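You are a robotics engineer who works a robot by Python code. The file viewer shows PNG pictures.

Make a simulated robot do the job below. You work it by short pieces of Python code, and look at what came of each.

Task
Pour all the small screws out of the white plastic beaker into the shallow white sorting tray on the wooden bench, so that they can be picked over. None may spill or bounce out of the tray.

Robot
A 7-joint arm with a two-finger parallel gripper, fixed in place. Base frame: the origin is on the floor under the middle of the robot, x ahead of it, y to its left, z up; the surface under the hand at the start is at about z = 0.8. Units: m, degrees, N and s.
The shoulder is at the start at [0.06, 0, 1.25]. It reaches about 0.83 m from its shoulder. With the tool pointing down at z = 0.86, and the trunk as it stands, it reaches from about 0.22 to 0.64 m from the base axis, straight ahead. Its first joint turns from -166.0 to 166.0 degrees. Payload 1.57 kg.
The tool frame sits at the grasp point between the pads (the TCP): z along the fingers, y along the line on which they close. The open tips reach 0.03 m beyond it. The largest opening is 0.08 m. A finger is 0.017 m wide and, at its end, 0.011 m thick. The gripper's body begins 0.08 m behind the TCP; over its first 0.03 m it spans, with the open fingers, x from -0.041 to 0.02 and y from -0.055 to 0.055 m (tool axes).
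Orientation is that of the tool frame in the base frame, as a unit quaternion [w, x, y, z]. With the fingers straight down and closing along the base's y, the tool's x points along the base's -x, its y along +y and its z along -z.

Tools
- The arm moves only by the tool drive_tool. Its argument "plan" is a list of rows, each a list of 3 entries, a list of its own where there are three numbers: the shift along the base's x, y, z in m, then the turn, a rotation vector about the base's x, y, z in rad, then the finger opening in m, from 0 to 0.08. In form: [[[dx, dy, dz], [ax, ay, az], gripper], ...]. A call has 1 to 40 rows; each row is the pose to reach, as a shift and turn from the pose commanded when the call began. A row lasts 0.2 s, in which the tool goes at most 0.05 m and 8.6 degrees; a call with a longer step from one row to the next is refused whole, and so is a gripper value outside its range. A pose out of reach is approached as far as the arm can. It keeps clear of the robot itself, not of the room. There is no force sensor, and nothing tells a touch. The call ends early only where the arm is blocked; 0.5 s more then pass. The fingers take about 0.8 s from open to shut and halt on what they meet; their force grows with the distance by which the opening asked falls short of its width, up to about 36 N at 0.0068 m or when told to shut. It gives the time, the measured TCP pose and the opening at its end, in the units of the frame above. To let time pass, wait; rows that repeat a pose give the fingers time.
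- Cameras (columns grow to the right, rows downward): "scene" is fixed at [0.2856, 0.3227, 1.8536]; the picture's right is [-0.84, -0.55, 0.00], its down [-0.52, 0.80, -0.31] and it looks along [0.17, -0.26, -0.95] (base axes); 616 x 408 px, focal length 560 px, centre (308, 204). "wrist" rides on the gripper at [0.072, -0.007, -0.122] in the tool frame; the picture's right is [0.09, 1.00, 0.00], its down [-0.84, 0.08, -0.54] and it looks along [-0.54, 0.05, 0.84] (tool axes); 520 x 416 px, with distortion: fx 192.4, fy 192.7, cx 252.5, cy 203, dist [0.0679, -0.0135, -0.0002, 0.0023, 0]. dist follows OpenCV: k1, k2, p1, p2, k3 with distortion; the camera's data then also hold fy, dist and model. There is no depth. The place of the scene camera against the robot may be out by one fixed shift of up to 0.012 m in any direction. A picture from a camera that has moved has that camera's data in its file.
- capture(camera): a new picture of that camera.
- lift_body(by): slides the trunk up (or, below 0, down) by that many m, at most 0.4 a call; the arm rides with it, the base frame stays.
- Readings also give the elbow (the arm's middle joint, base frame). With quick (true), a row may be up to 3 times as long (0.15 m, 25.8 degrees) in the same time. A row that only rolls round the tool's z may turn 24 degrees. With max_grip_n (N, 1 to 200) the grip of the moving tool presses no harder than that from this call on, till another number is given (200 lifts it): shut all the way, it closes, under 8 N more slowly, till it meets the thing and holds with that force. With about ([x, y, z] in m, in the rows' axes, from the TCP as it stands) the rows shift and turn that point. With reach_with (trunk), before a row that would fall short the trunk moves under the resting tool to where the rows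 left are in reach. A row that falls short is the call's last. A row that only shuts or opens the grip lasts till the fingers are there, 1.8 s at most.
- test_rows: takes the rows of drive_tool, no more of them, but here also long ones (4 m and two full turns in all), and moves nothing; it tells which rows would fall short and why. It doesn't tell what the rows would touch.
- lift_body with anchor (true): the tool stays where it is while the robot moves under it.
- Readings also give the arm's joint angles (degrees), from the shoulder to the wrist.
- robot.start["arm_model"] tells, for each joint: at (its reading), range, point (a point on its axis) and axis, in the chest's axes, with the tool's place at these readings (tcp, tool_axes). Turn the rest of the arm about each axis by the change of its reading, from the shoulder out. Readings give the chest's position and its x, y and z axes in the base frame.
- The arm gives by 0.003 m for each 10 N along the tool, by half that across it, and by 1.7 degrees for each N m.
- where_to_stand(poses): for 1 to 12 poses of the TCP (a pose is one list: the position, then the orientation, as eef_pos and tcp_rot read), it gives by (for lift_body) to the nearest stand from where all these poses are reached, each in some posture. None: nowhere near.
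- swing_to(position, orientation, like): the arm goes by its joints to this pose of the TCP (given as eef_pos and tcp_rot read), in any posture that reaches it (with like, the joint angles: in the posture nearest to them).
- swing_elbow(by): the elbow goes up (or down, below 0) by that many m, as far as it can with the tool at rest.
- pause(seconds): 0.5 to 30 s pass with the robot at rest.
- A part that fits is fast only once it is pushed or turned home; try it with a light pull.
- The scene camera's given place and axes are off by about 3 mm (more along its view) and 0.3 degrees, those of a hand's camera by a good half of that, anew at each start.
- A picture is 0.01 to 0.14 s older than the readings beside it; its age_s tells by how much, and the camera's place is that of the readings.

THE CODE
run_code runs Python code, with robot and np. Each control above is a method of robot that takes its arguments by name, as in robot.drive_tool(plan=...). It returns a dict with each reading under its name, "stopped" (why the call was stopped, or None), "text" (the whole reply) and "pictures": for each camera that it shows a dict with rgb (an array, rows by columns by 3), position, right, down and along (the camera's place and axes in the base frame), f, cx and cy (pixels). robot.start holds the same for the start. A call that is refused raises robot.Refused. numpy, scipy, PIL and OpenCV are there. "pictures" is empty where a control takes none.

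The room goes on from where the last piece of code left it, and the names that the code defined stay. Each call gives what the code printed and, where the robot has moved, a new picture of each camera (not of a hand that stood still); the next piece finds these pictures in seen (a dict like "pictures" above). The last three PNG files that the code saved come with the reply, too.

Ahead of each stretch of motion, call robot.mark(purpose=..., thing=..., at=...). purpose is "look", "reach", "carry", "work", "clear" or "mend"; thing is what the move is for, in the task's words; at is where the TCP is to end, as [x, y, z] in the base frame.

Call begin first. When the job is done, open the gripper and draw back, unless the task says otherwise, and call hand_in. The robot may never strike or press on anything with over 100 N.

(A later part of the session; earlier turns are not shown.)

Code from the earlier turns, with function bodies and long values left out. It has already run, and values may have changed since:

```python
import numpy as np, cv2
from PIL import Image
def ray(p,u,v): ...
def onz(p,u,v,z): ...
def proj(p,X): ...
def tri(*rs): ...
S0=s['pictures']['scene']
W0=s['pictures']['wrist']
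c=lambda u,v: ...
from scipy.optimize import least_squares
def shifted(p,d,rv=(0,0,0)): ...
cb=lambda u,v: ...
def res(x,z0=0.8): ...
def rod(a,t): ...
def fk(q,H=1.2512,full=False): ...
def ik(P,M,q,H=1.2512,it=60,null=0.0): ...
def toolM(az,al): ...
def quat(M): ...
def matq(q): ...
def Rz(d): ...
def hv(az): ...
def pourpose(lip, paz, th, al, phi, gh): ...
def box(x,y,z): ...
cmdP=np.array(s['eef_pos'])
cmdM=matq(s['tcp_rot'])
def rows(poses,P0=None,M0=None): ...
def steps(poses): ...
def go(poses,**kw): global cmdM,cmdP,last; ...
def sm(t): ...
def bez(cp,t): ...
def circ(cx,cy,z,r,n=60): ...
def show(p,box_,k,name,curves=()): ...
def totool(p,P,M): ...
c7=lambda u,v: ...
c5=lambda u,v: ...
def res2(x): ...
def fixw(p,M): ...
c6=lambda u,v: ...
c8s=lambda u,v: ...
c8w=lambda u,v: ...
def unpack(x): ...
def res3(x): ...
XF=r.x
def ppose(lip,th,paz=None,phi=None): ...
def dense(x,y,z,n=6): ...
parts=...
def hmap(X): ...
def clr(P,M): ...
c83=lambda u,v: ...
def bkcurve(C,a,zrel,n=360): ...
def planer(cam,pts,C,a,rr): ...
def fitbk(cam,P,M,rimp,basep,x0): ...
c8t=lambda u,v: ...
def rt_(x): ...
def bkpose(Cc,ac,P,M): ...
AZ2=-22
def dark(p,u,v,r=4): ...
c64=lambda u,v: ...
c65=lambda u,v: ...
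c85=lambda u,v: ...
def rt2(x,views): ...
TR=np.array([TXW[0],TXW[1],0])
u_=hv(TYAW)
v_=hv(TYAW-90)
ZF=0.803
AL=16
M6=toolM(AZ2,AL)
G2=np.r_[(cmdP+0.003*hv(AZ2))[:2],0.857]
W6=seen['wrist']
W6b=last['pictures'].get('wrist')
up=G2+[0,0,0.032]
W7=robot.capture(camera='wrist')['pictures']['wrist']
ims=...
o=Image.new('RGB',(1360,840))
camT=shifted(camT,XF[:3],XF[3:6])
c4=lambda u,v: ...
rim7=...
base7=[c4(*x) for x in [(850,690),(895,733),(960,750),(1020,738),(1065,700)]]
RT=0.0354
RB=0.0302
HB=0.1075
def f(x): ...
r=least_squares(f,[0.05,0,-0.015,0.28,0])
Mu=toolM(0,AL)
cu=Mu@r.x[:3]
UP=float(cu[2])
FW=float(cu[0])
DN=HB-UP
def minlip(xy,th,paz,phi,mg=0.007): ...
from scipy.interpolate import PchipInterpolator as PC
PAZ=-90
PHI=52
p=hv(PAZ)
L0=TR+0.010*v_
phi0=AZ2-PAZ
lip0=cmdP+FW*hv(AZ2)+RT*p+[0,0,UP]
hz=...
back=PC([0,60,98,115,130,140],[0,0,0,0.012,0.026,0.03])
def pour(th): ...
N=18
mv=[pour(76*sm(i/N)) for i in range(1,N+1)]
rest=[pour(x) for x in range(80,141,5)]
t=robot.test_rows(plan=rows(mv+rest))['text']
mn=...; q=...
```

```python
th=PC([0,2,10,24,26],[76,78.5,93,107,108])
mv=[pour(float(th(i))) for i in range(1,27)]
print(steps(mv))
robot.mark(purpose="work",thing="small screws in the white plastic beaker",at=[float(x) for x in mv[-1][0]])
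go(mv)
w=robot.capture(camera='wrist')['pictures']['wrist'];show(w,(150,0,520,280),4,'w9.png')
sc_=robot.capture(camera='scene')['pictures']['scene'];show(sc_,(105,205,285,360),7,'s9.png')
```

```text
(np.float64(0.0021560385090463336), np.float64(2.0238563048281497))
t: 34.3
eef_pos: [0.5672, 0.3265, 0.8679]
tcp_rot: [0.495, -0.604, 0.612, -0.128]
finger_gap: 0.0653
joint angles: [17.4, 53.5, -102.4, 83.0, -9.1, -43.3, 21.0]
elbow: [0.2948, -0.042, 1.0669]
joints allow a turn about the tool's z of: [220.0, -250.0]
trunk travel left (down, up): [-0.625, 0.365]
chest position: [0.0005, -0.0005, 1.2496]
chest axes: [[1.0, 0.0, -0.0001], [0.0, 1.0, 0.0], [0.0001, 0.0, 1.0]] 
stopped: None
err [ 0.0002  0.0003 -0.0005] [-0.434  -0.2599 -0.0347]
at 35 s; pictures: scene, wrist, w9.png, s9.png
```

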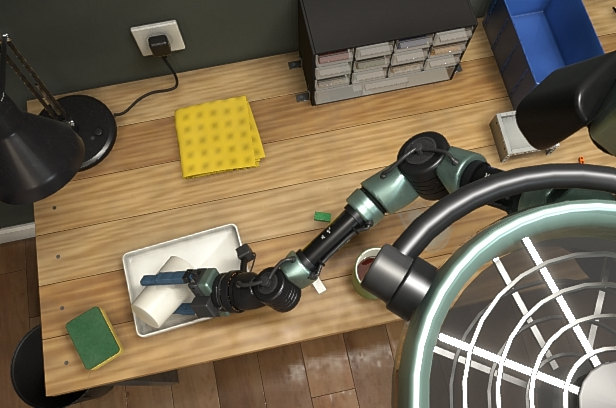

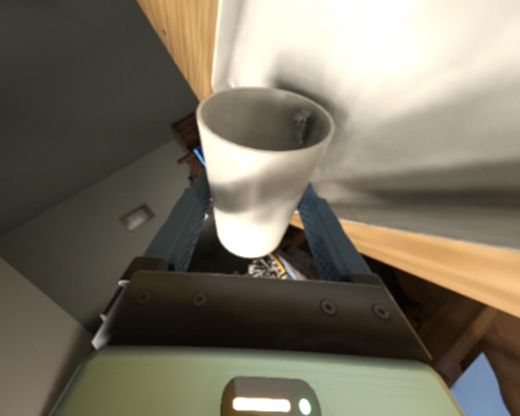

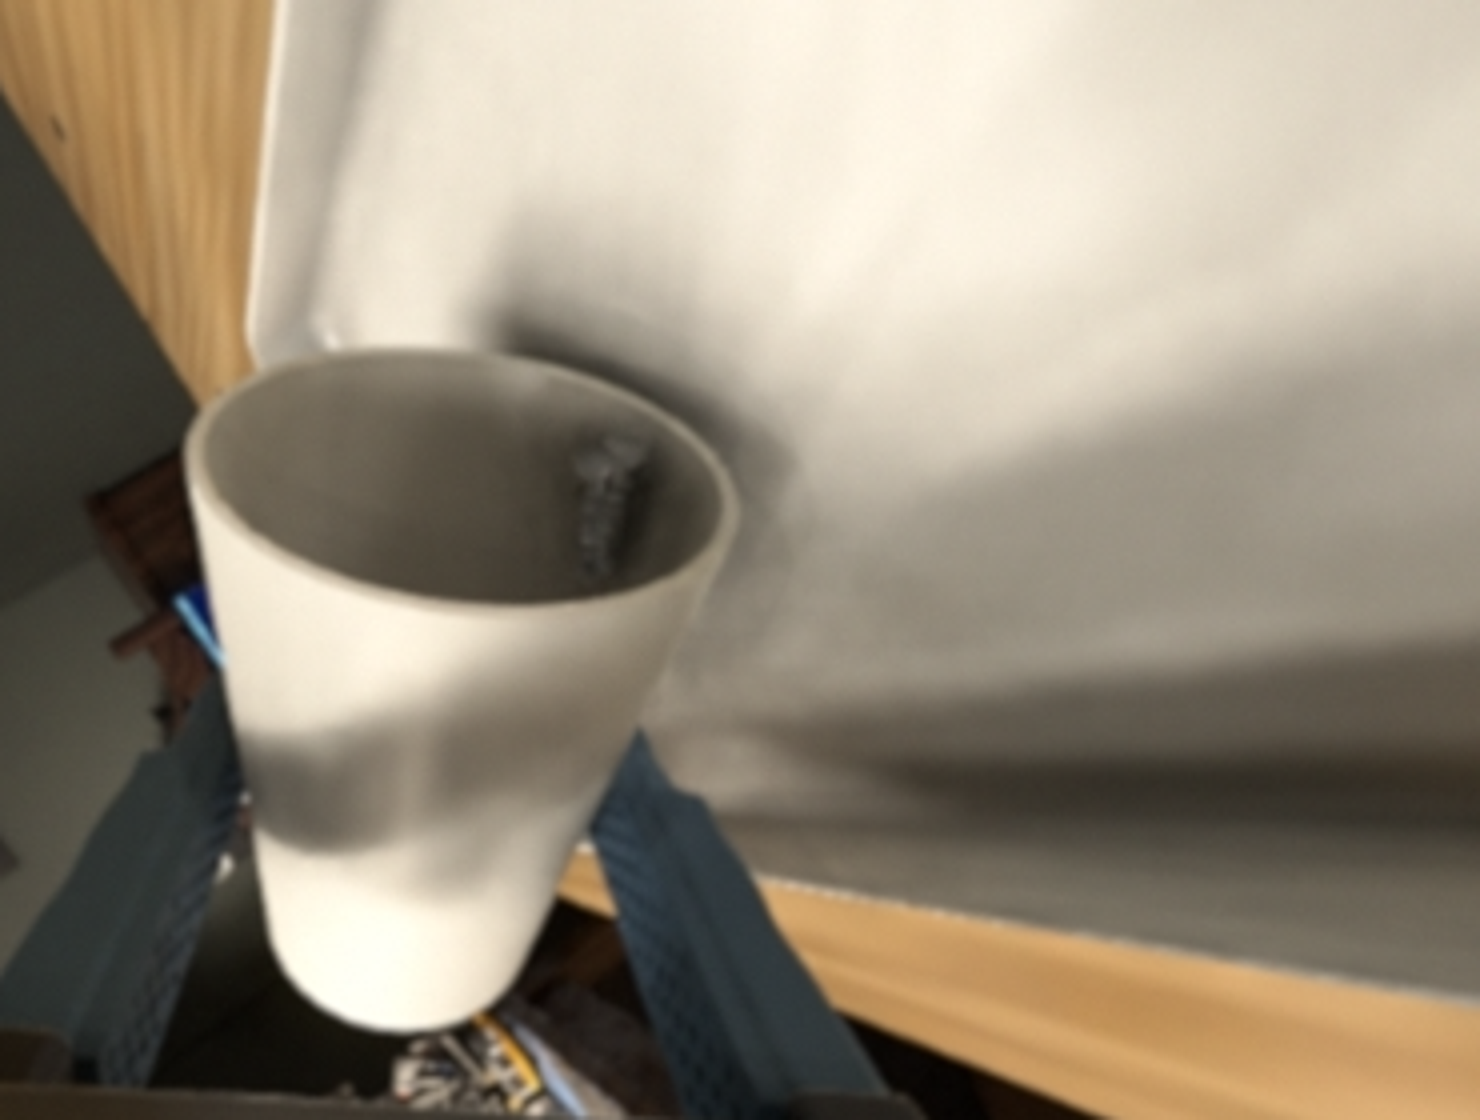

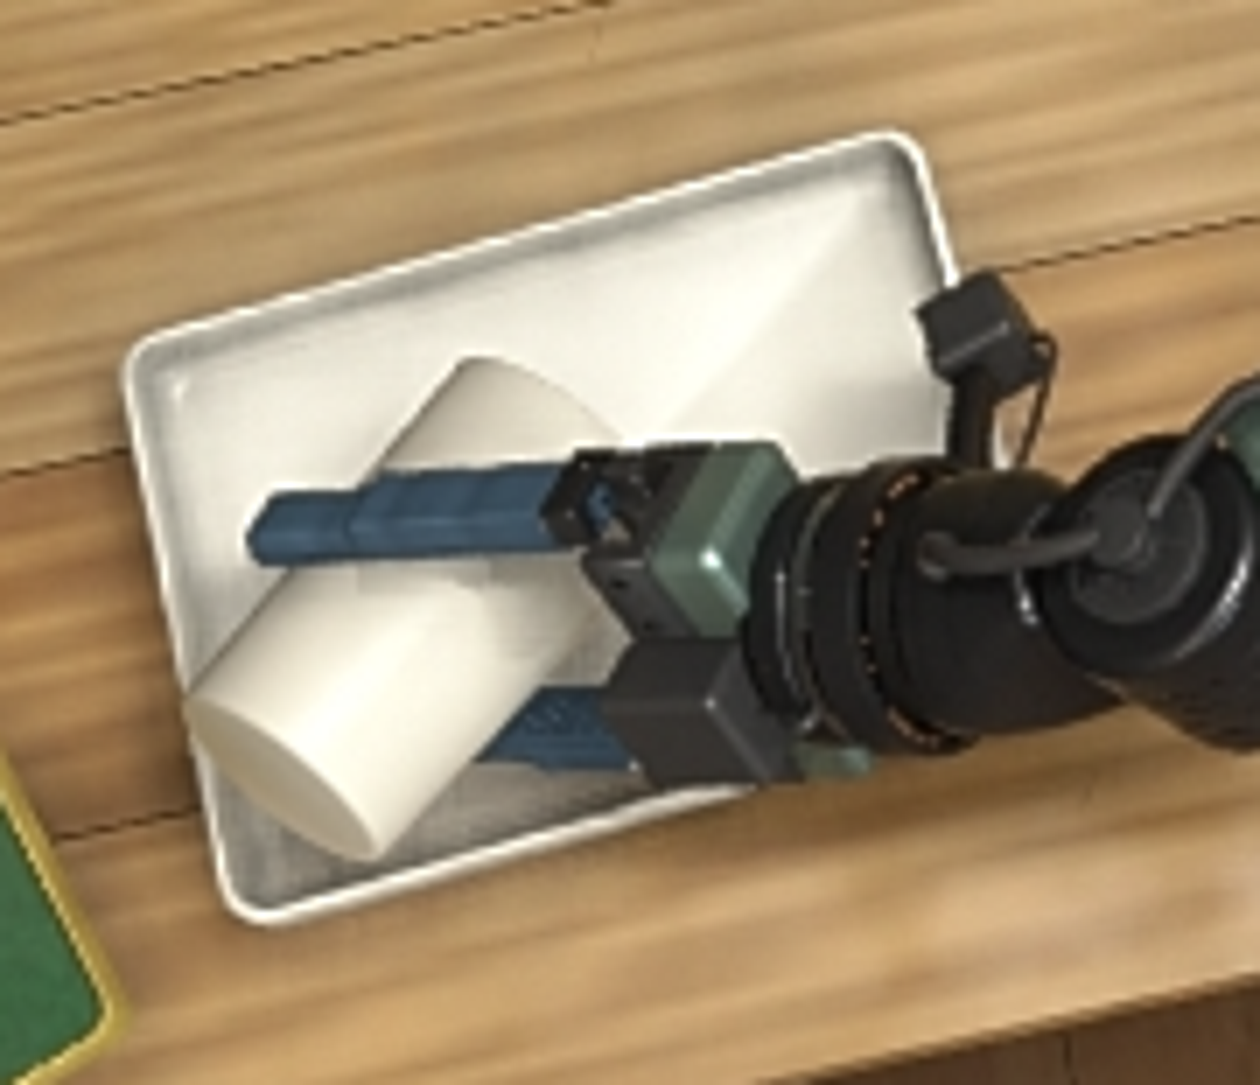

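```python
mv=[pour(108+14*i/20) for i in range(1,21)]
robot.mark(purpose="work",thing="small screws in the white plastic beaker",at=[float(x) for x in mv[-1][0]])
go(mv)
w=robot.capture(camera='wrist')['pictures']['wrist'];show(w,(150,0,520,280),4,'w9.png')
sc_=robot.capture(camera='scene')['pictures']['scene'];show(sc_,(105,205,285,360),7,'s9.png')
```

```text
t: 38.8
eef_pos: [0.5675, 0.3257, 0.8783]
tcp_rot: [0.565, -0.538, 0.623, -0.05]
finger_gap: 0.0652
joint angles: [23.8, 45.3, -98.5, 83.2, -22.2, -32.0, 30.8]
elbow: [0.2635, -0.057, 1.0325]
joints allow a turn about the tool's z of: [220.0, -270.0]
trunk travel left (down, up): [-0.625, 0.365]
chest position: [0.0004, -0.0005, 1.2498]
chest axes: [[1.0, 0.0, 0.0], [0.0, 1.0, 0.0], [0.0, 0.0, 1.0]] 
stopped: None
err [ 0.0005  0.0003 -0.001 ] [-0.1776 -0.107  -0.0181]
at 39 s; pictures: scene, wrist, w9.png, s9.png
```

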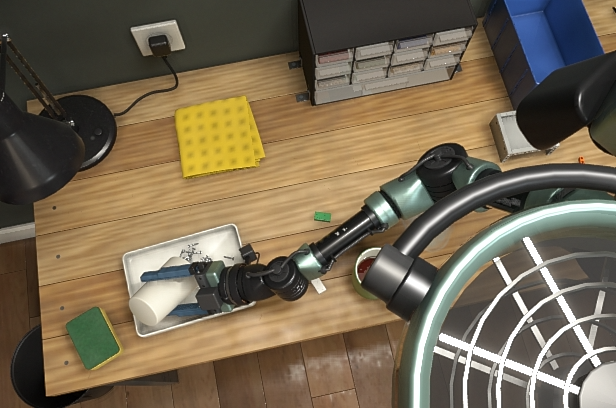

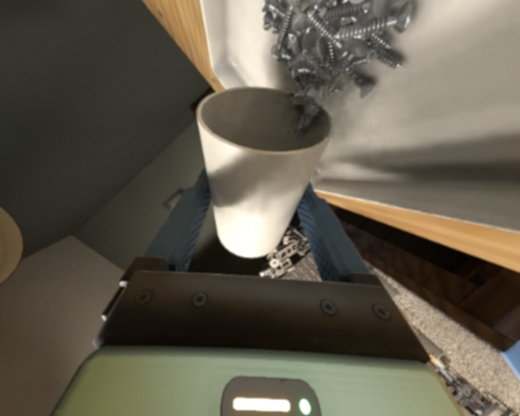

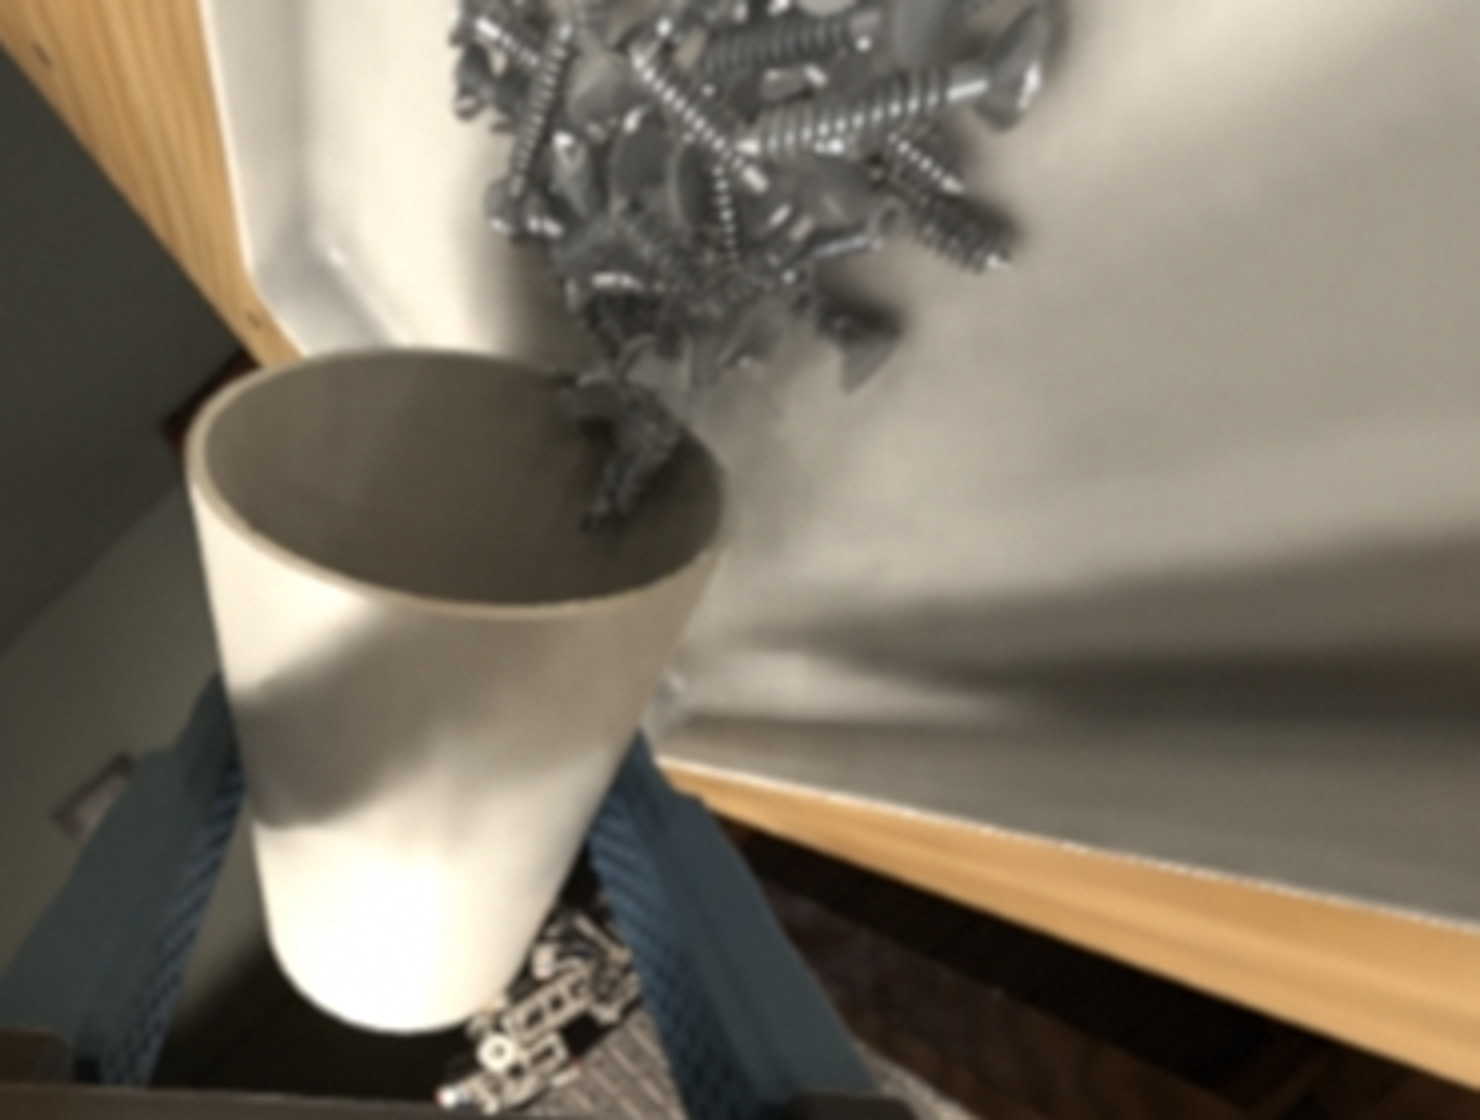

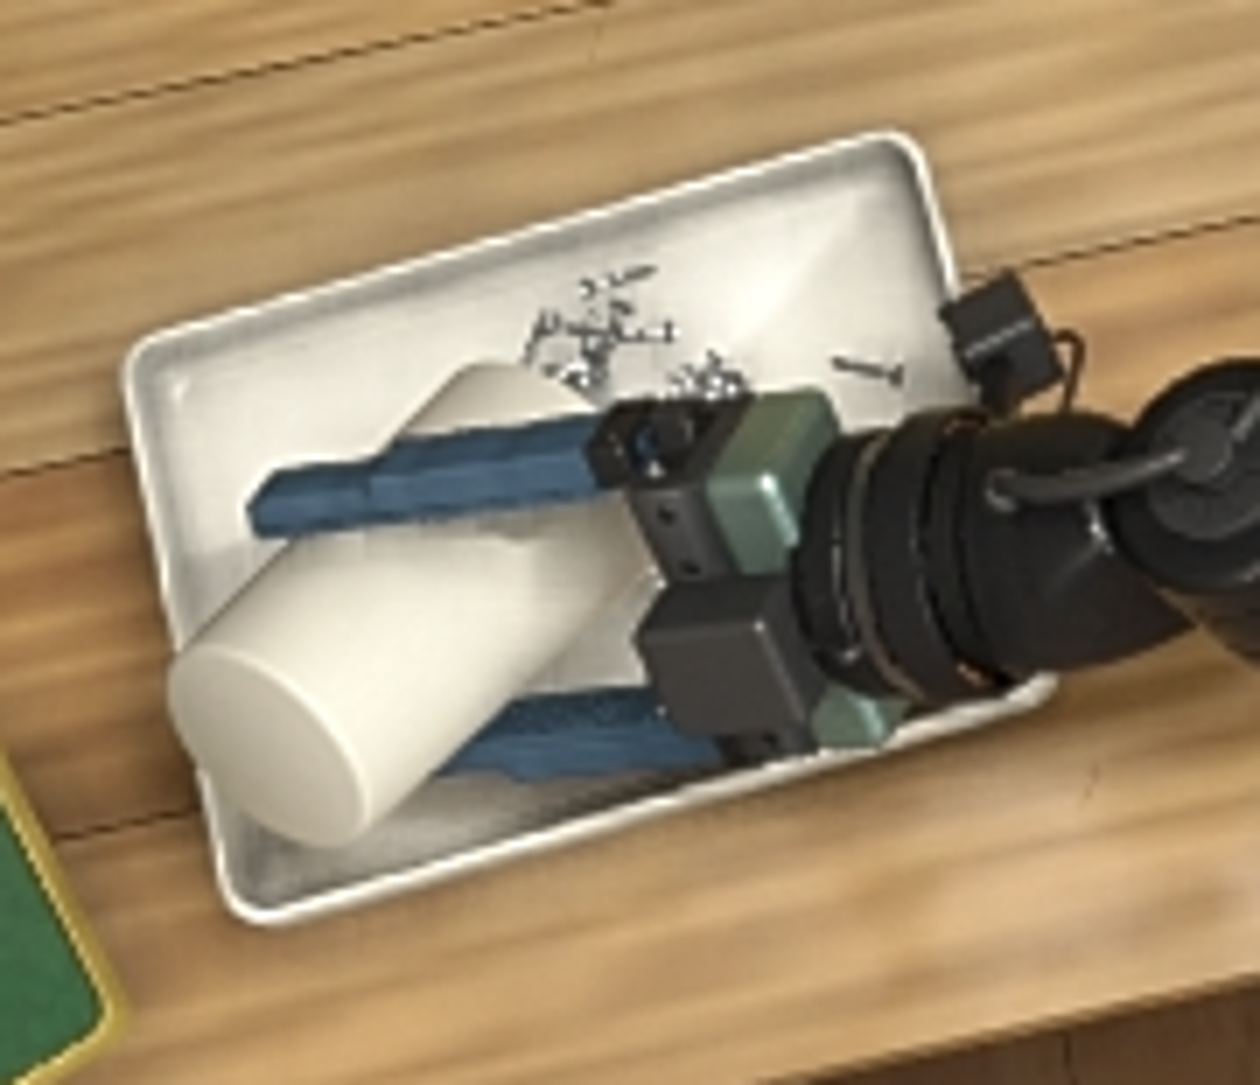

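```python
z122=float(hz(122));b122=float(back(122));mv=[]
for i in range(1,14):
    t=i/13;th_=122+14*sm(t)
    xy=L0-p*(b122+(0.036-b122)*sm(min(1,t*1.2)))
    mv.append(ppose(np.r_[xy[:2],ZF+z122+(0.031-z122)*sm(t)],th_)+(0.0,))
t=robot.test_rows(plan=rows(mv))['text'];print(t,[min(clr(P,M).values()) for P,M,g in mv])
if 'every row' in t:
    robot.mark(purpose="work",thing="small screws in the white plastic beaker",at=[float(x) for x in mv[-1][0]])
    go(mv)
    w=robot.capture(camera='wrist')['pictures']['wrist'];show(w,(150,0,520,280),4,'w9.png')
    sc_=robot.capture(camera='scene')['pictures']['scene'];show(sc_,(105,205,285,360),7,'s9.png')
```

```text
every row is in reach [0.015, 0.016, 0.017, 0.018, 0.02, 0.02, 0.019, 0.018, 0.017, 0.017, 0.016, 0.016, 0.016]
t: 42.0
eef_pos: [0.5669, 0.3271, 0.9004]
tcp_rot: [0.626, -0.465, 0.625, 0.025]
finger_gap: 0.065
joint angles: [28.1, 34.7, -90.3, 83.1, -34.5, -20.0, 38.3]
elbow: [0.2261, -0.0558, 1.0033]
joints allow a turn about the tool's z of: [230.0, -290.0]
trunk travel left (down, up): [-0.625, 0.365]
chest position: [0.0005, -0.0005, 1.2498]
chest axes: [[1.0, 0.0, -0.0001], [0.0, 1.0, 0.0], [0.0001, 0.0, 1.0]] 
stopped: None
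err [-0.0001  0.0004 -0.0002] [-0.2815 -0.1032 -0.1744]
at 42 s; pictures: scene, wrist, w9.png, s9.png
```

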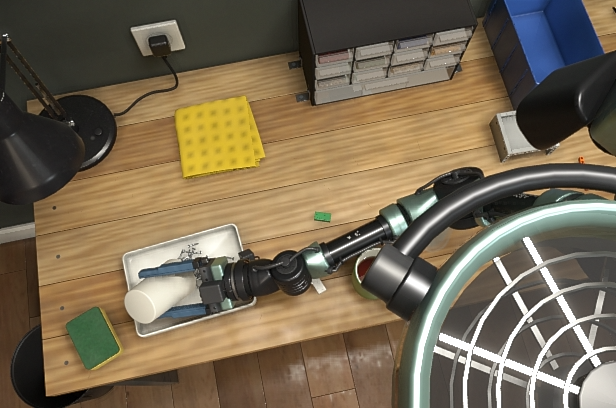

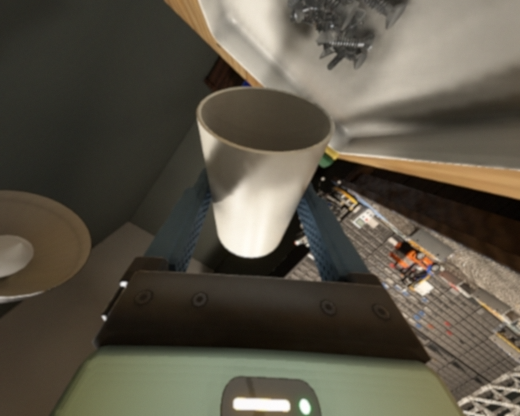

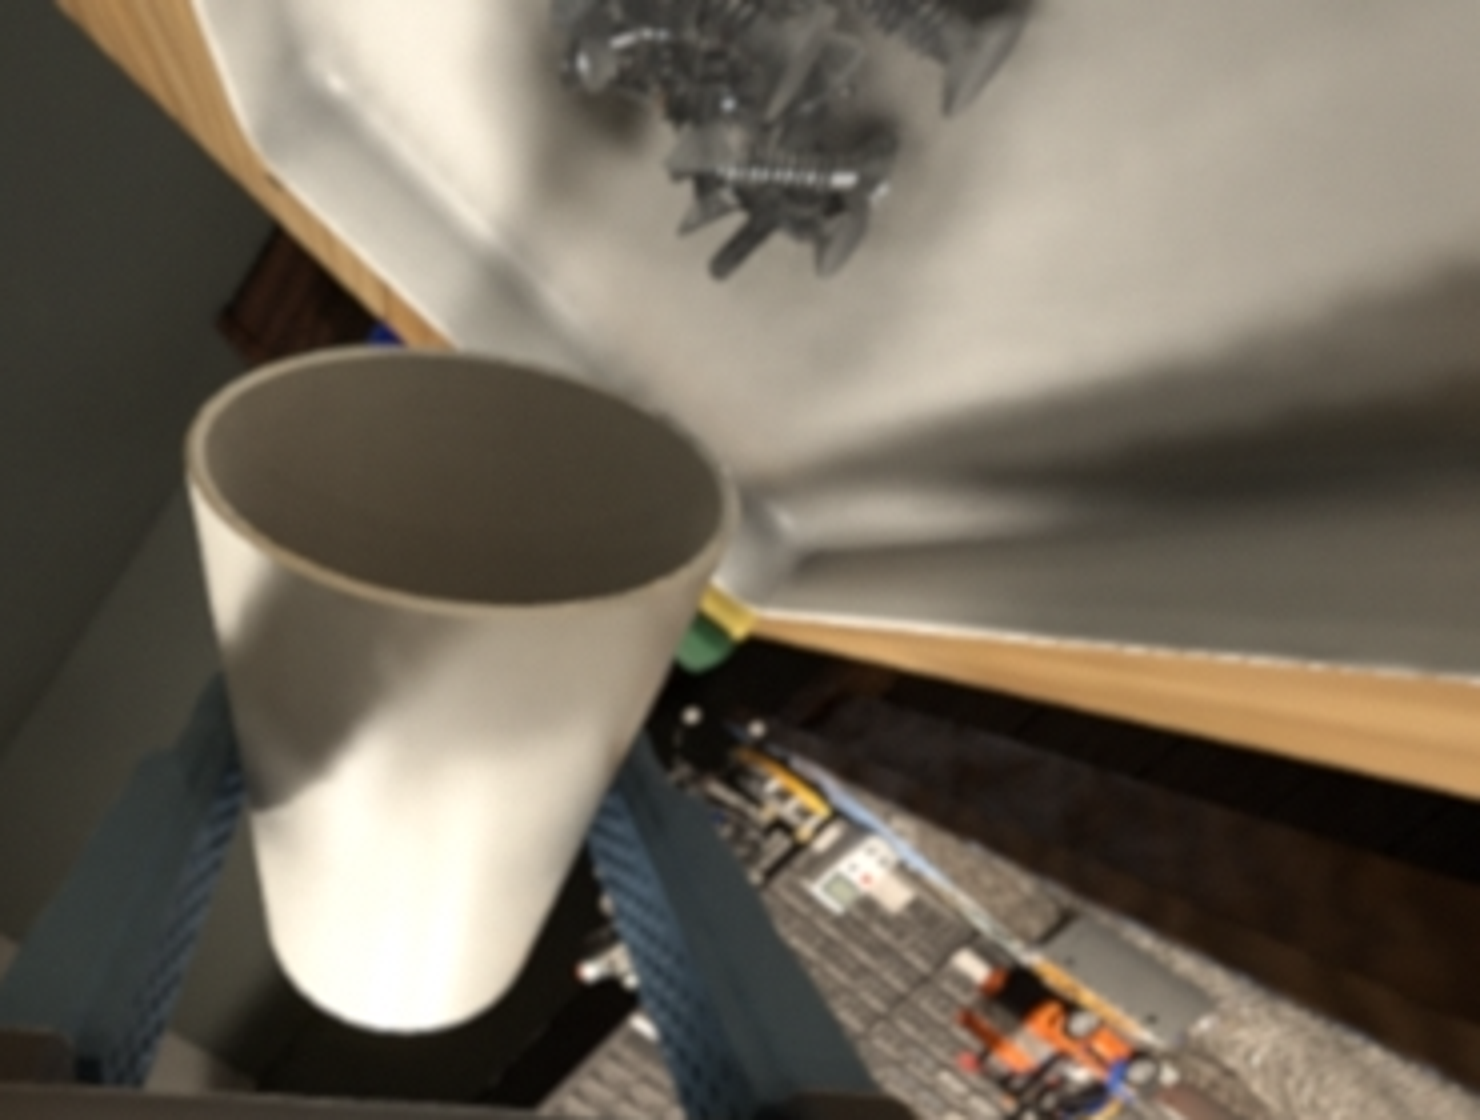

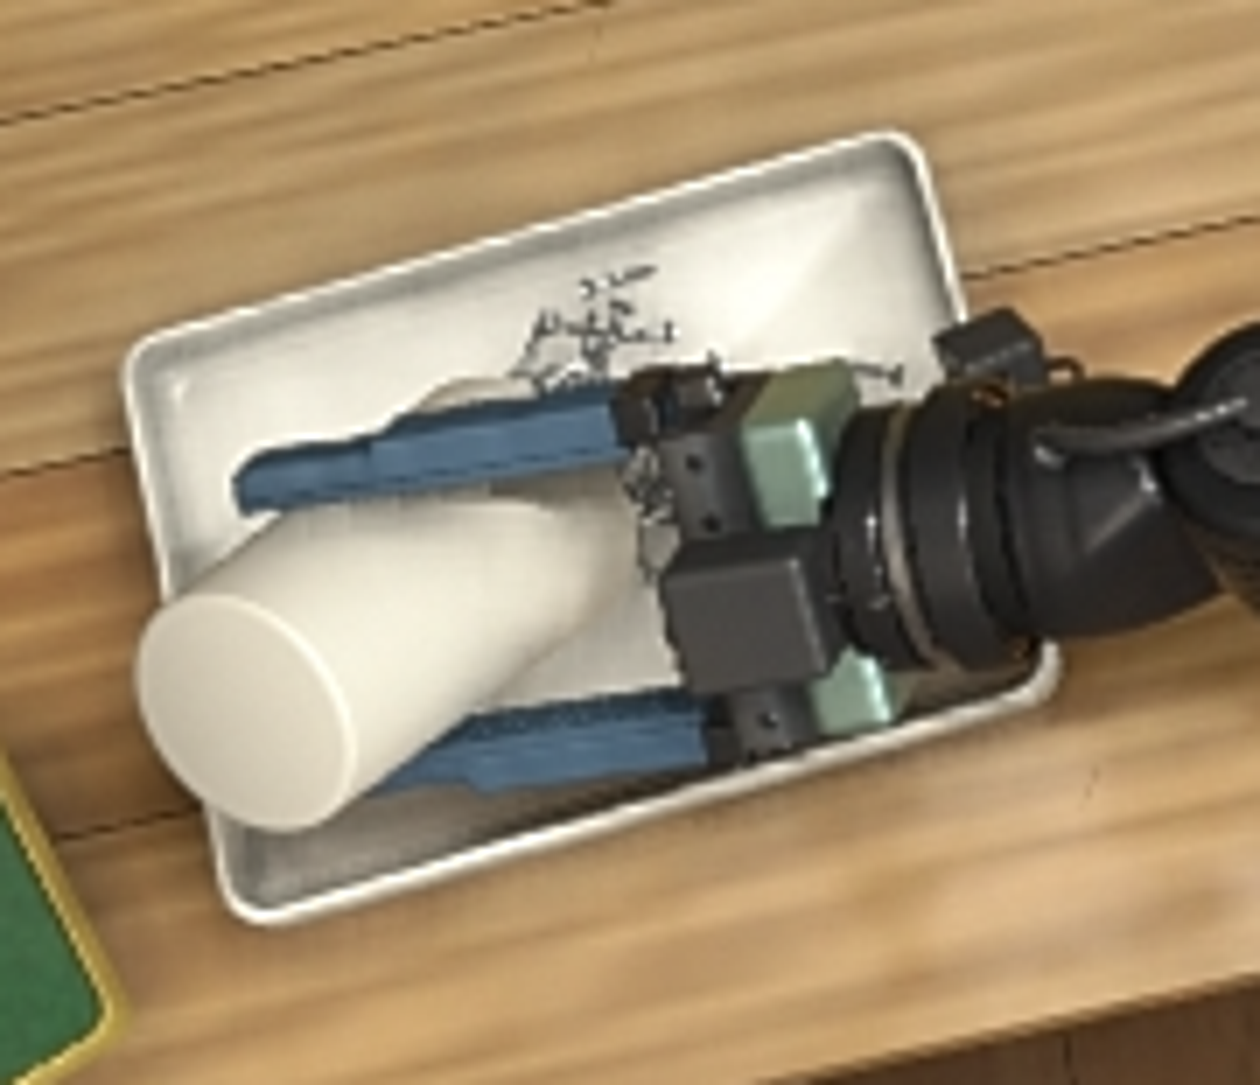

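```python
E1=np.array([0.515,0.165,0.95]);AZE=-58
tc=np.array([0.277,0.325,1.85])-E1;ld=np.cross([0,0,1.],tc);ld/=np.linalg.norm(ld)
N=26;mv=[];P_=cmdP.copy()
for i in range(1,N+1):
    u=i/N;t=0.5*sm(u)+0.5*(u if False else (0.5-0.5*np.cos(np.pi*u)))
    tt=float(PC([0,.15,.85,1],[0,.085,.915,1])(u))
    T=rod(ld,np.radians(13*sm(np.clip((u-0.55)/0.45,0,1))))@rod(np.cross([0,0,1.],p),np.radians(136*(1-tt)))
    az=PAZ+PHI+(AZE-PAZ-PHI)*sm(np.clip((u-0.4)/0.6,0,1))
    mv.append((bez([P_,P_+[0,0,0.07],np.array([0.56,0.29,0.955]),E1],t),T@toolM(az,AL),0.0))
t=robot.test_rows(plan=rows(mv))['text'];print(steps(mv),t)
q=np.array(last['joint angles']);mn=1
for i,(P,M,g) in enumerate(mv):
    q,e=ik(P,M,q);cl=clr(P,M);mn=min(mn,min(cl.values()));pts=fk(q,full=True)[2]
    if i%2:print(np.round(q),round(e,4),np.round(P,3),np.round(pts[3],2),np.round(pts[5],2),list(cl.values()))
if 'every row' in t and mn>0.012 and steps(mv)[1]<8.5:
    robot.mark(purpose="carry",thing="white plastic beaker",at=[float(x) for x in E1])
    go(mv)
    sc_=robot.capture(camera='scene')['pictures']['scene'];show(sc_,(105,175,315,360),7,'s10.png')
```

```text
(np.float64(0.013871684791172506), np.float64(7.615189040202267)) every row is in reach
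[ 27.  41. -95.  85. -27. -26.  35.] 0.0 [0.567 0.327 0.904] [ 0.25 -0.06  1.02] [0.4  0.19 0.96] [0.036, 0.057, 0.049, 0.029, 0.077]
[ 25.  48. -99.  89. -18. -34.  30.] 0.0 [0.567 0.326 0.912] [ 0.27 -0.07  1.05] [0.4  0.2  0.99] [0.047, 0.065, 0.061, 0.052, 0.096]
[  22.   56. -102.   92.   -7.  -43.   23.] 0.0 [0.567 0.325 0.924] [ 0.3  -0.07  1.08] [0.4  0.21 1.02] [0.063, 0.072, 0.084, 0.083, 0.123]
[  18.   64. -103.   94.    4.  -53.   15.] 0.0 [0.566 0.321 0.936] [ 0.32 -0.06  1.12] [0.4  0.23 1.05] [0.083, 0.08, 0.102, 0.121, 0.153]
[  13.   71. -104.   94.   15.  -63.    7.] 0.0 [0.564 0.313 0.945] [ 0.34 -0.04  1.15] [0.39 0.25 1.08] [0.101, 0.089, 0.121, 0.16, 0.18]
[   8.   77. -105.   93.   24.  -73.   -2.] 0.0 [0.56  0.301 0.952] [ 0.35 -0.01  1.18] [0.39 0.27 1.1 ] [0.104, 0.095, 0.132, 0.194, 0.204]
[   3.   81. -106.   90.   33.  -82.  -11.] 0.0 [0.555 0.283 0.955] [0.36 0.01 1.19] [0.39 0.3  1.11] [0.098, 0.1, 0.135, 0.216, 0.208]
[  -2.   83. -109.   85.   40.  -91.  -18.] 0.0 [0.548 0.261 0.955] [0.36 0.04 1.21] [0.39 0.32 1.1 ] [0.093, 0.105, 0.135, 0.23, 0.201]
[  -8.   85. -115.   79.   45.  -99.  -23.] 0.0 [0.54  0.235 0.954] [0.35 0.07 1.21] [0.39 0.34 1.08] [0.09, 0.11, 0.121, 0.233, 0.184]
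[ -14.   85. -122.   72.   50. -106.  -25.] 0.0 [0.531 0.21  0.952] [0.34 0.1  1.21] [0.39 0.35 1.05] [0.082, 0.097, 0.11, 0.219, 0.161]
[ -19.   83. -129.   66.   54. -111.  -26.] 0.0 [0.523 0.187 0.951] [0.33 0.12 1.2 ] [0.39 0.35 1.02] [0.071, 0.115, 0.103, 0.207, 0.138]
[ -23.   81. -134.   60.   56. -114.  -27.] 0.0 [0.517 0.171 0.95 ] [0.32 0.13 1.18] [0.39 0.35 0.99] [0.071, 0.116, 0.096, 0.195, 0.119]
[ -28.   80. -141.   53.   62. -114.  -29.] 0.0 [0.515 0.165 0.95 ] [0.31 0.15 1.17] [0.39 0.35 0.97] [0.069, 0.117, 0.089, 0.186, 0.106]
t: 47.6
eef_pos: [0.5142, 0.1658, 0.9477]
tcp_rot: [0.299, 0.625, -0.379, 0.614]
finger_gap: 0.0649
joint angles: [-26.4, 78.7, -138.3, 53.6, 58.6, -115.6, -29.9]
elbow: [0.3103, 0.1458, 1.1665]
joints allow a turn about the tool's z of: [200.0, -140.0]
trunk travel left (down, up): [-0.625, 0.365]
chest position: [0.0012, 0.0004, 1.2489]
chest axes: [[1.0, 0.0, -0.0001], [0.0, 1.0, 0.0], [0.0001, 0.0, 1.0]] 
stopped: None
err [-0.0008  0.0008 -0.0023] [-0.1685 -0.0929 -0.1228]
at 48 s; pictures: scene, wrist, s10.png
```

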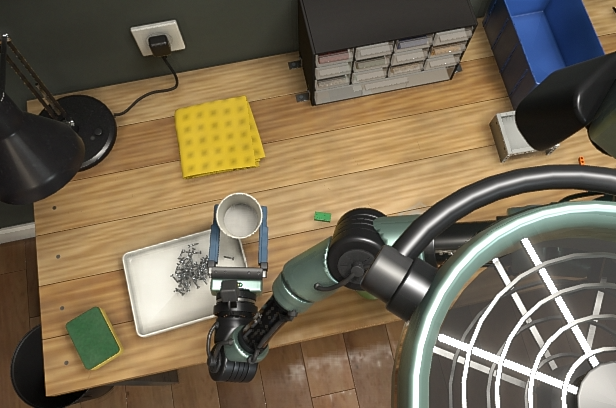

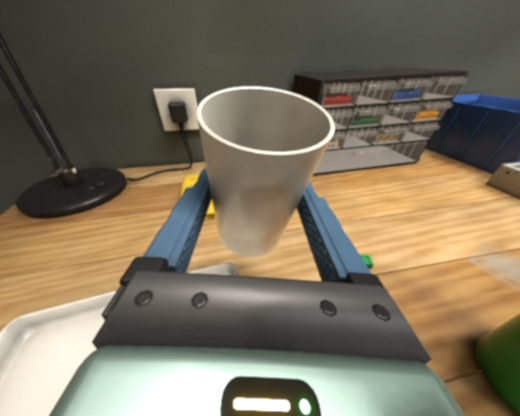

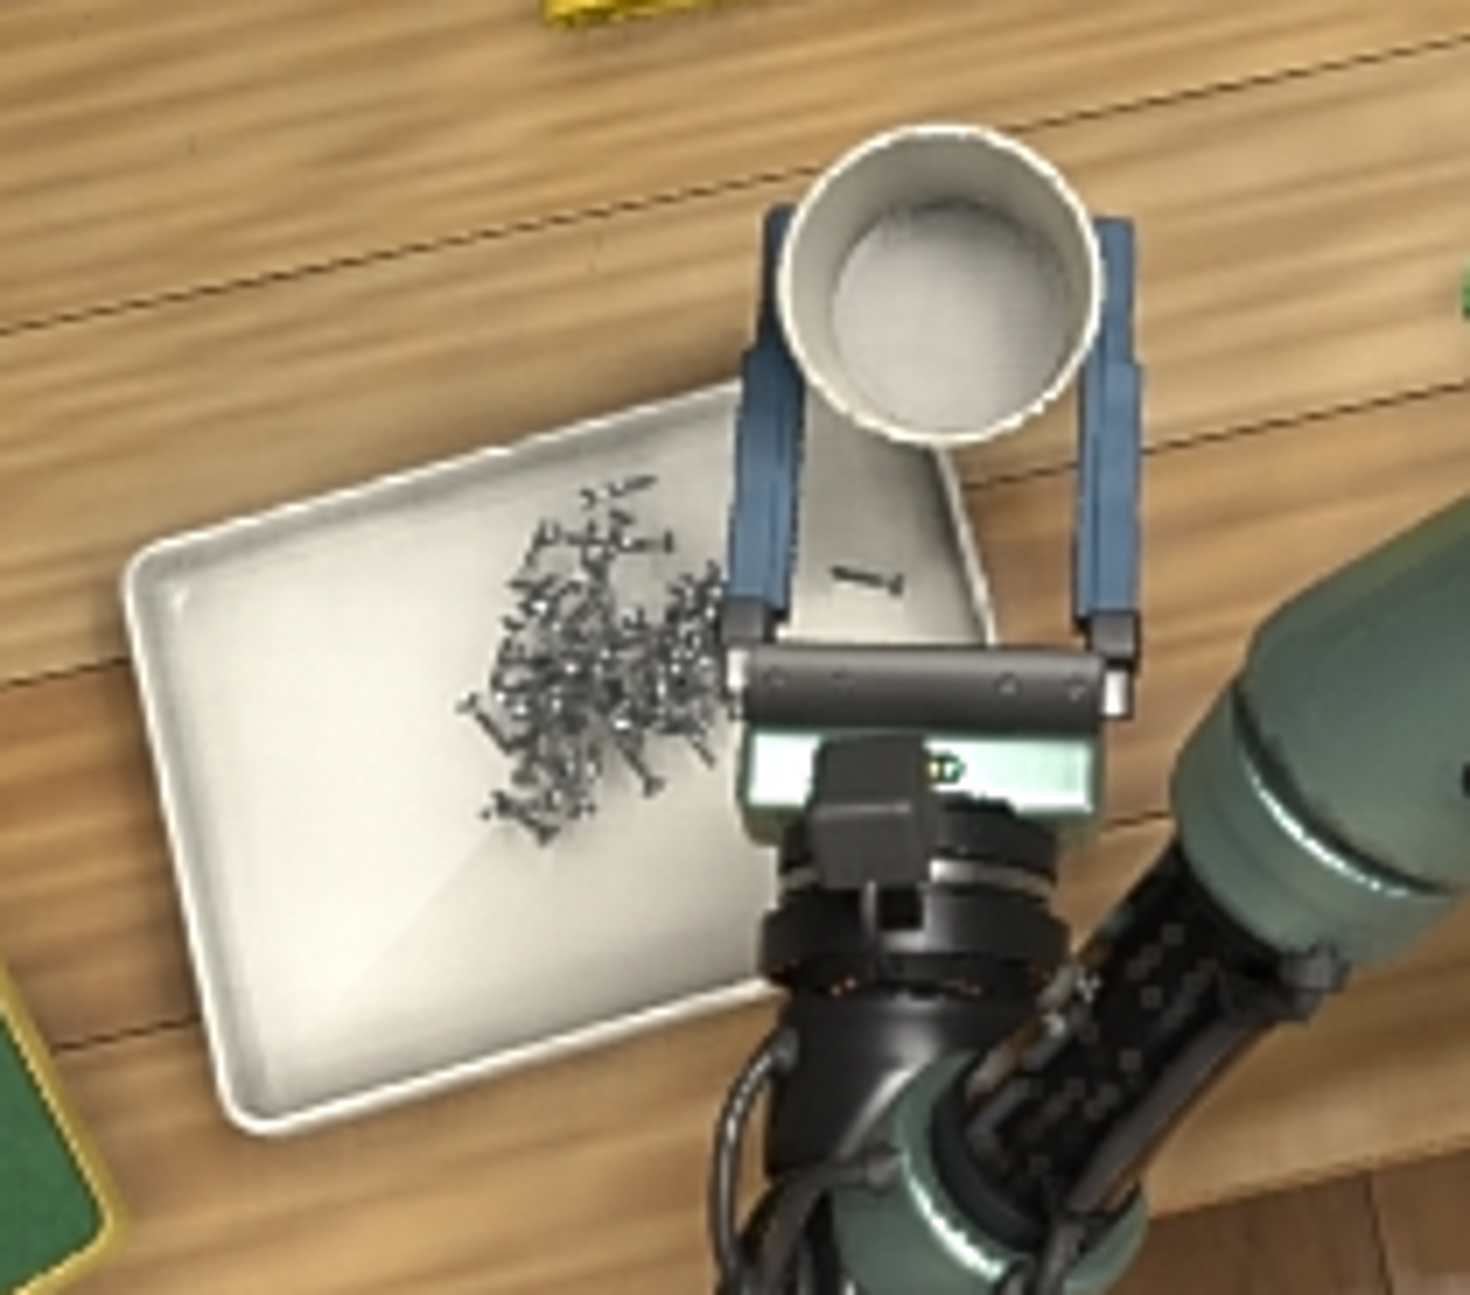

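```python
AZP=-121;MP=toolM(AZP,AL);GP=np.array([0.2925,-0.146,0.8535])-FW*hv(AZP);AB=GP+[0,0,0.04]
N=22;mv=[];P_=cmdP.copy()
for i in range(1,N+1):
    u=i/N;t=sm(u)
    T=rod(ld,np.radians(13*(1-sm(np.clip(u/0.4,0,1)))))
    az=AZE+(AZP-AZE)*sm(np.clip((t-0.05)/0.85,0,1))
    mv.append((bez([P_,np.array([0.48,0.06,0.95]),np.array([0.39,-0.07,0.945]),AB+[0.005,0.005,0.035],AB],t),T@toolM(az,AL),0.0))
dn=[(AB+(GP-AB)*sm(i/8),MP,0.0) for i in range(1,9)]
t=robot.test_rows(plan=rows(mv+dn))['text'];print(steps(mv),t)
q=np.array(last['joint angles']);mn=1
for i,(P,M,g) in enumerate(mv+dn):
    q,e=ik(P,M,q);cl=clr(P,M);pts=fk(q,full=True)[2]
    if i<N:mn=min(mn,min(cl.values()))
    if i%2:print(np.round(q),round(e,4),np.round(P,3),np.round(pts[3],2),np.round(pts[5],2),list(cl.values()),round(np.linalg.norm(pts[5][:2]-[.272,.1]),3))
if 'every row' in t and mn>0.02:
    robot.mark(purpose="carry",thing="white plastic beaker",at=[float(x) for x in GP])
    go(mv)
    if last['stopped'] is None and abs(last['finger_gap']-0.0651)<0.0007:
        go(dn)
```

```text
(np.float64(0.03289468545789245), np.float64(7.539820382884553)) every row is in reach
[ -25.   82. -141.   59.   63. -114.  -27.] 0.0 [0.512 0.155 0.95 ] [0.32 0.14 1.18] [0.39 0.34 0.97] [0.071, 0.116, 0.092, 0.19, 0.094] 0.27
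[ -19.   86. -140.   71.   65. -114.  -23.] 0.0 [0.5   0.127 0.95 ] [0.34 0.11 1.21] [0.38 0.32 0.99] [0.095, 0.117, 0.098, 0.198, 0.101] 0.242
[ -11.   89. -140.   83.   69. -113.  -17.] 0.0 [0.48  0.085 0.949] [0.35 0.08 1.23] [0.38 0.28 1.  ] [0.096, 0.133, 0.109, 0.227, 0.111] 0.206
[  -4.   91. -139.   90.   75. -113.  -11.] 0.0 [0.449 0.034 0.947] [0.36 0.04 1.24] [0.38 0.24 1.01] [0.095, 0.13, 0.127, 0.229, 0.139] 0.176
[   3.   91. -140.   93.   83. -114.   -4.] 0.0 [ 0.412 -0.019  0.942] [0.36 0.   1.23] [0.39 0.2  1.  ] [0.091, 0.126, 0.124, 0.225, 0.136] 0.154
[  11.   90. -140.   93.   90. -114.    2.] 0.0 [ 0.372 -0.067  0.936] [ 0.36 -0.04  1.23] [0.41 0.15 1.  ] [0.084, 0.119, 0.117, 0.219, 0.129] 0.144
[  20.   88. -140.   93.   93. -114.    7.] 0.0 [ 0.338 -0.104  0.926] [ 0.35 -0.08  1.22] [0.42 0.1  0.99] [0.075, 0.11, 0.108, 0.209, 0.12] 0.147
[  26.   86. -140.   93.   94. -114.    9.] 0.0 [ 0.313 -0.127  0.916] [ 0.34 -0.11  1.21] [0.42 0.06 0.98] [0.064, 0.099, 0.097, 0.199, 0.109] 0.152
[  29.   84. -140.   94.   92. -113.   10.] 0.0 [ 0.3   -0.138  0.905] [ 0.33 -0.13  1.2 ] [0.41 0.05 0.97] [0.054, 0.088, 0.086, 0.188, 0.098] 0.149
[  30.   83. -141.   93.   90. -113.   10.] 0.0 [ 0.295 -0.142  0.897] [ 0.33 -0.13  1.19] [0.41 0.04 0.96] [0.045, 0.08, 0.078, 0.18, 0.09] 0.146
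[  30.   82. -141.   93.   90. -113.   10.] 0.0 [ 0.294 -0.143  0.894] [ 0.32 -0.13  1.19] [0.41 0.04 0.96] [0.042, 0.077, 0.075, 0.177, 0.087] 0.146
[  30.   81. -141.   92.   89. -113.   10.] 0.0 [ 0.294 -0.143  0.887] [ 0.32 -0.13  1.18] [0.41 0.04 0.95] [0.036, 0.071, 0.069, 0.17, 0.081] 0.146
[  30.   79. -141.   89.   87. -113.    9.] 0.0 [ 0.294 -0.143  0.874] [ 0.32 -0.13  1.17] [0.41 0.04 0.94] [0.022, 0.057, 0.055, 0.157, 0.067] 0.146
[  30.   76. -141.   86.   86. -113.    8.] 0.0 [ 0.294 -0.143  0.86 ] [ 0.32 -0.12  1.16] [0.41 0.04 0.92] [0.008, 0.043, 0.041, 0.143, 0.053] 0.146
[  29.   75. -141.   85.   85. -113.    8.] 0.0 [ 0.294 -0.143  0.854] [ 0.32 -0.12  1.15] [0.41 0.04 0.92] [0.002, 0.037, 0.035, 0.137, 0.047] 0.146
t: 52.3
eef_pos: [0.2945, -0.1428, 0.8931]
tcp_rot: [-0.525, -0.395, 0.693, -0.296]
finger_gap: 0.0649
joint angles: [27.3, 84.4, -143.7, 93.0, 93.1, -110.0, 10.0]
elbow: [0.3315, -0.119, 1.1965]
joints allow a turn about the tool's z of: [160.0, -180.0]
trunk travel left (down, up): [-0.625, 0.365]
chest position: [-0.0002, -0.0001, 1.2508]
chest axes: [[1.0, 0.0, 0.0], [0.0, 1.0, 0.0], [0.0, 0.0, 1.0]] 
stopped: None
err [ 0.0001 -0.     -0.0004] [0.0061 0.2966 0.1707]
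t: 54.2
eef_pos: [0.294, -0.1432, 0.8534]
tcp_rot: [-0.524, -0.395, 0.694, -0.297]
finger_gap: 0.0649
joint angles: [25.3, 77.8, -145.2, 84.7, 90.2, -108.3, 8.0]
elbow: [0.3296, -0.1082, 1.1651]
joints allow a turn about the tool's z of: [160.0, -180.0]
trunk travel left (down, up): [-0.625, 0.365]
chest position: [-0.0002, -0.0001, 1.2508]
chest axes: [[1.0, 0.0, 0.0], [0.0, 1.0, 0.0], [0.0, 0.0, 1.0]] 
stopped: None
err [-0.0004 -0.0004 -0.0001] [0.0055 0.1118 0.2195]
at 54 s; pictures: scene, wrist
```

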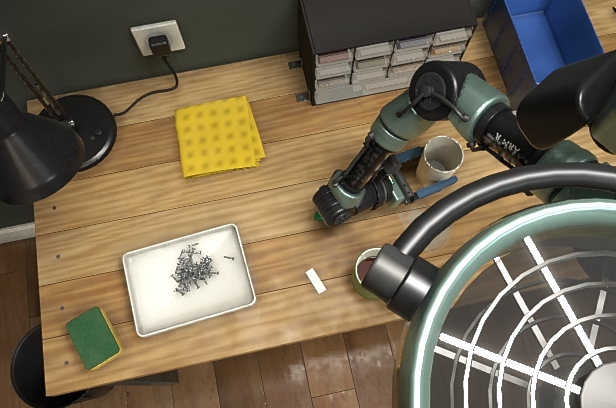

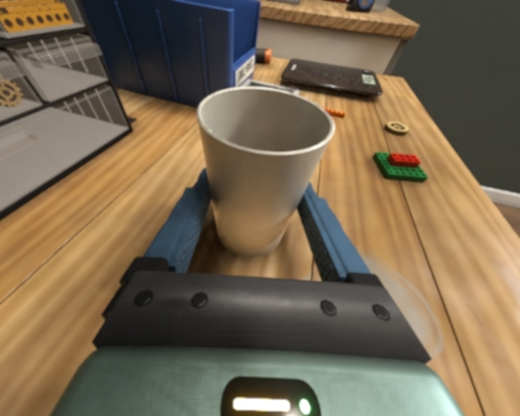

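```python
P_=cmdP.copy();zt=cmdM[:,2].copy();EN=P_-0.15*hv(AZP)+[0,0,0.14];N=13
mv=[(P_,cmdM.copy(),0.08)]
for i in range(1,N+1):
    t=sm(i/N)
    mv.append((bez([P_,P_-0.07*zt,P_-0.13*zt+[0,0,0.02],EN],t),toolM(AZP,AL+24*sm(np.clip((t-0.3)/0.7,0,1))),0.08))
t=robot.test_rows(plan=rows(mv))['text'];print(steps(mv),t,EN)
if 'every row' in t:
    robot.mark(purpose="clear",thing="white plastic beaker",at=[float(x) for x in EN])
    go(mv)
    SE=robot.capture(camera='scene')['pictures']['scene']
    show(SE,(0,0,616,408),3,'end.png');show(SE,(60,170,340,400),5,'endtray.png')
    a=SE['rgb'].astype(float);b=S0['rgb'].astype(float);a*=np.median(b[190:390,50:120].reshape(-1,3)/a[190:390,50:120].reshape(-1,3).clip(1),0)
    Image.fromarray(np.clip(np.abs(cv2.GaussianBlur(a-b,(0,0),0.7))*4,0,255).astype('uint8')).resize((1848,1224),Image.BICUBIC).save('diff.png')
```

```text
(np.float64(0.023578452630656513), np.float64(5.670314611381497)) every row is in reach [ 0.3717 -0.0142  0.9935]
t: 57.6
eef_pos: [0.3698, -0.0155, 0.9934]
tcp_rot: [-0.368, -0.447, 0.788, -0.209]
finger_gap: 0.0796
joint angles: [23.7, 99.8, -121.6, 98.5, 105.2, -106.9, 9.8]
elbow: [0.341, -0.0998, 1.2943]
joints allow a turn about the tool's z of: [170.0, -180.0]
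trunk travel left (down, up): [-0.625, 0.365]
chest position: [-0.0001, -0.0007, 1.2608]
chest axes: [[1.0, 0.0, -0.0001], [0.0, 1.0, 0.0], [0.0001, 0.0, 1.0]] 
stopped: None
err [-0.0019 -0.0013 -0.0001] [-0.0788  0.021   0.1394]
at 58 s; pictures: scene, wrist, end.png, endtray.png, diff.png
```

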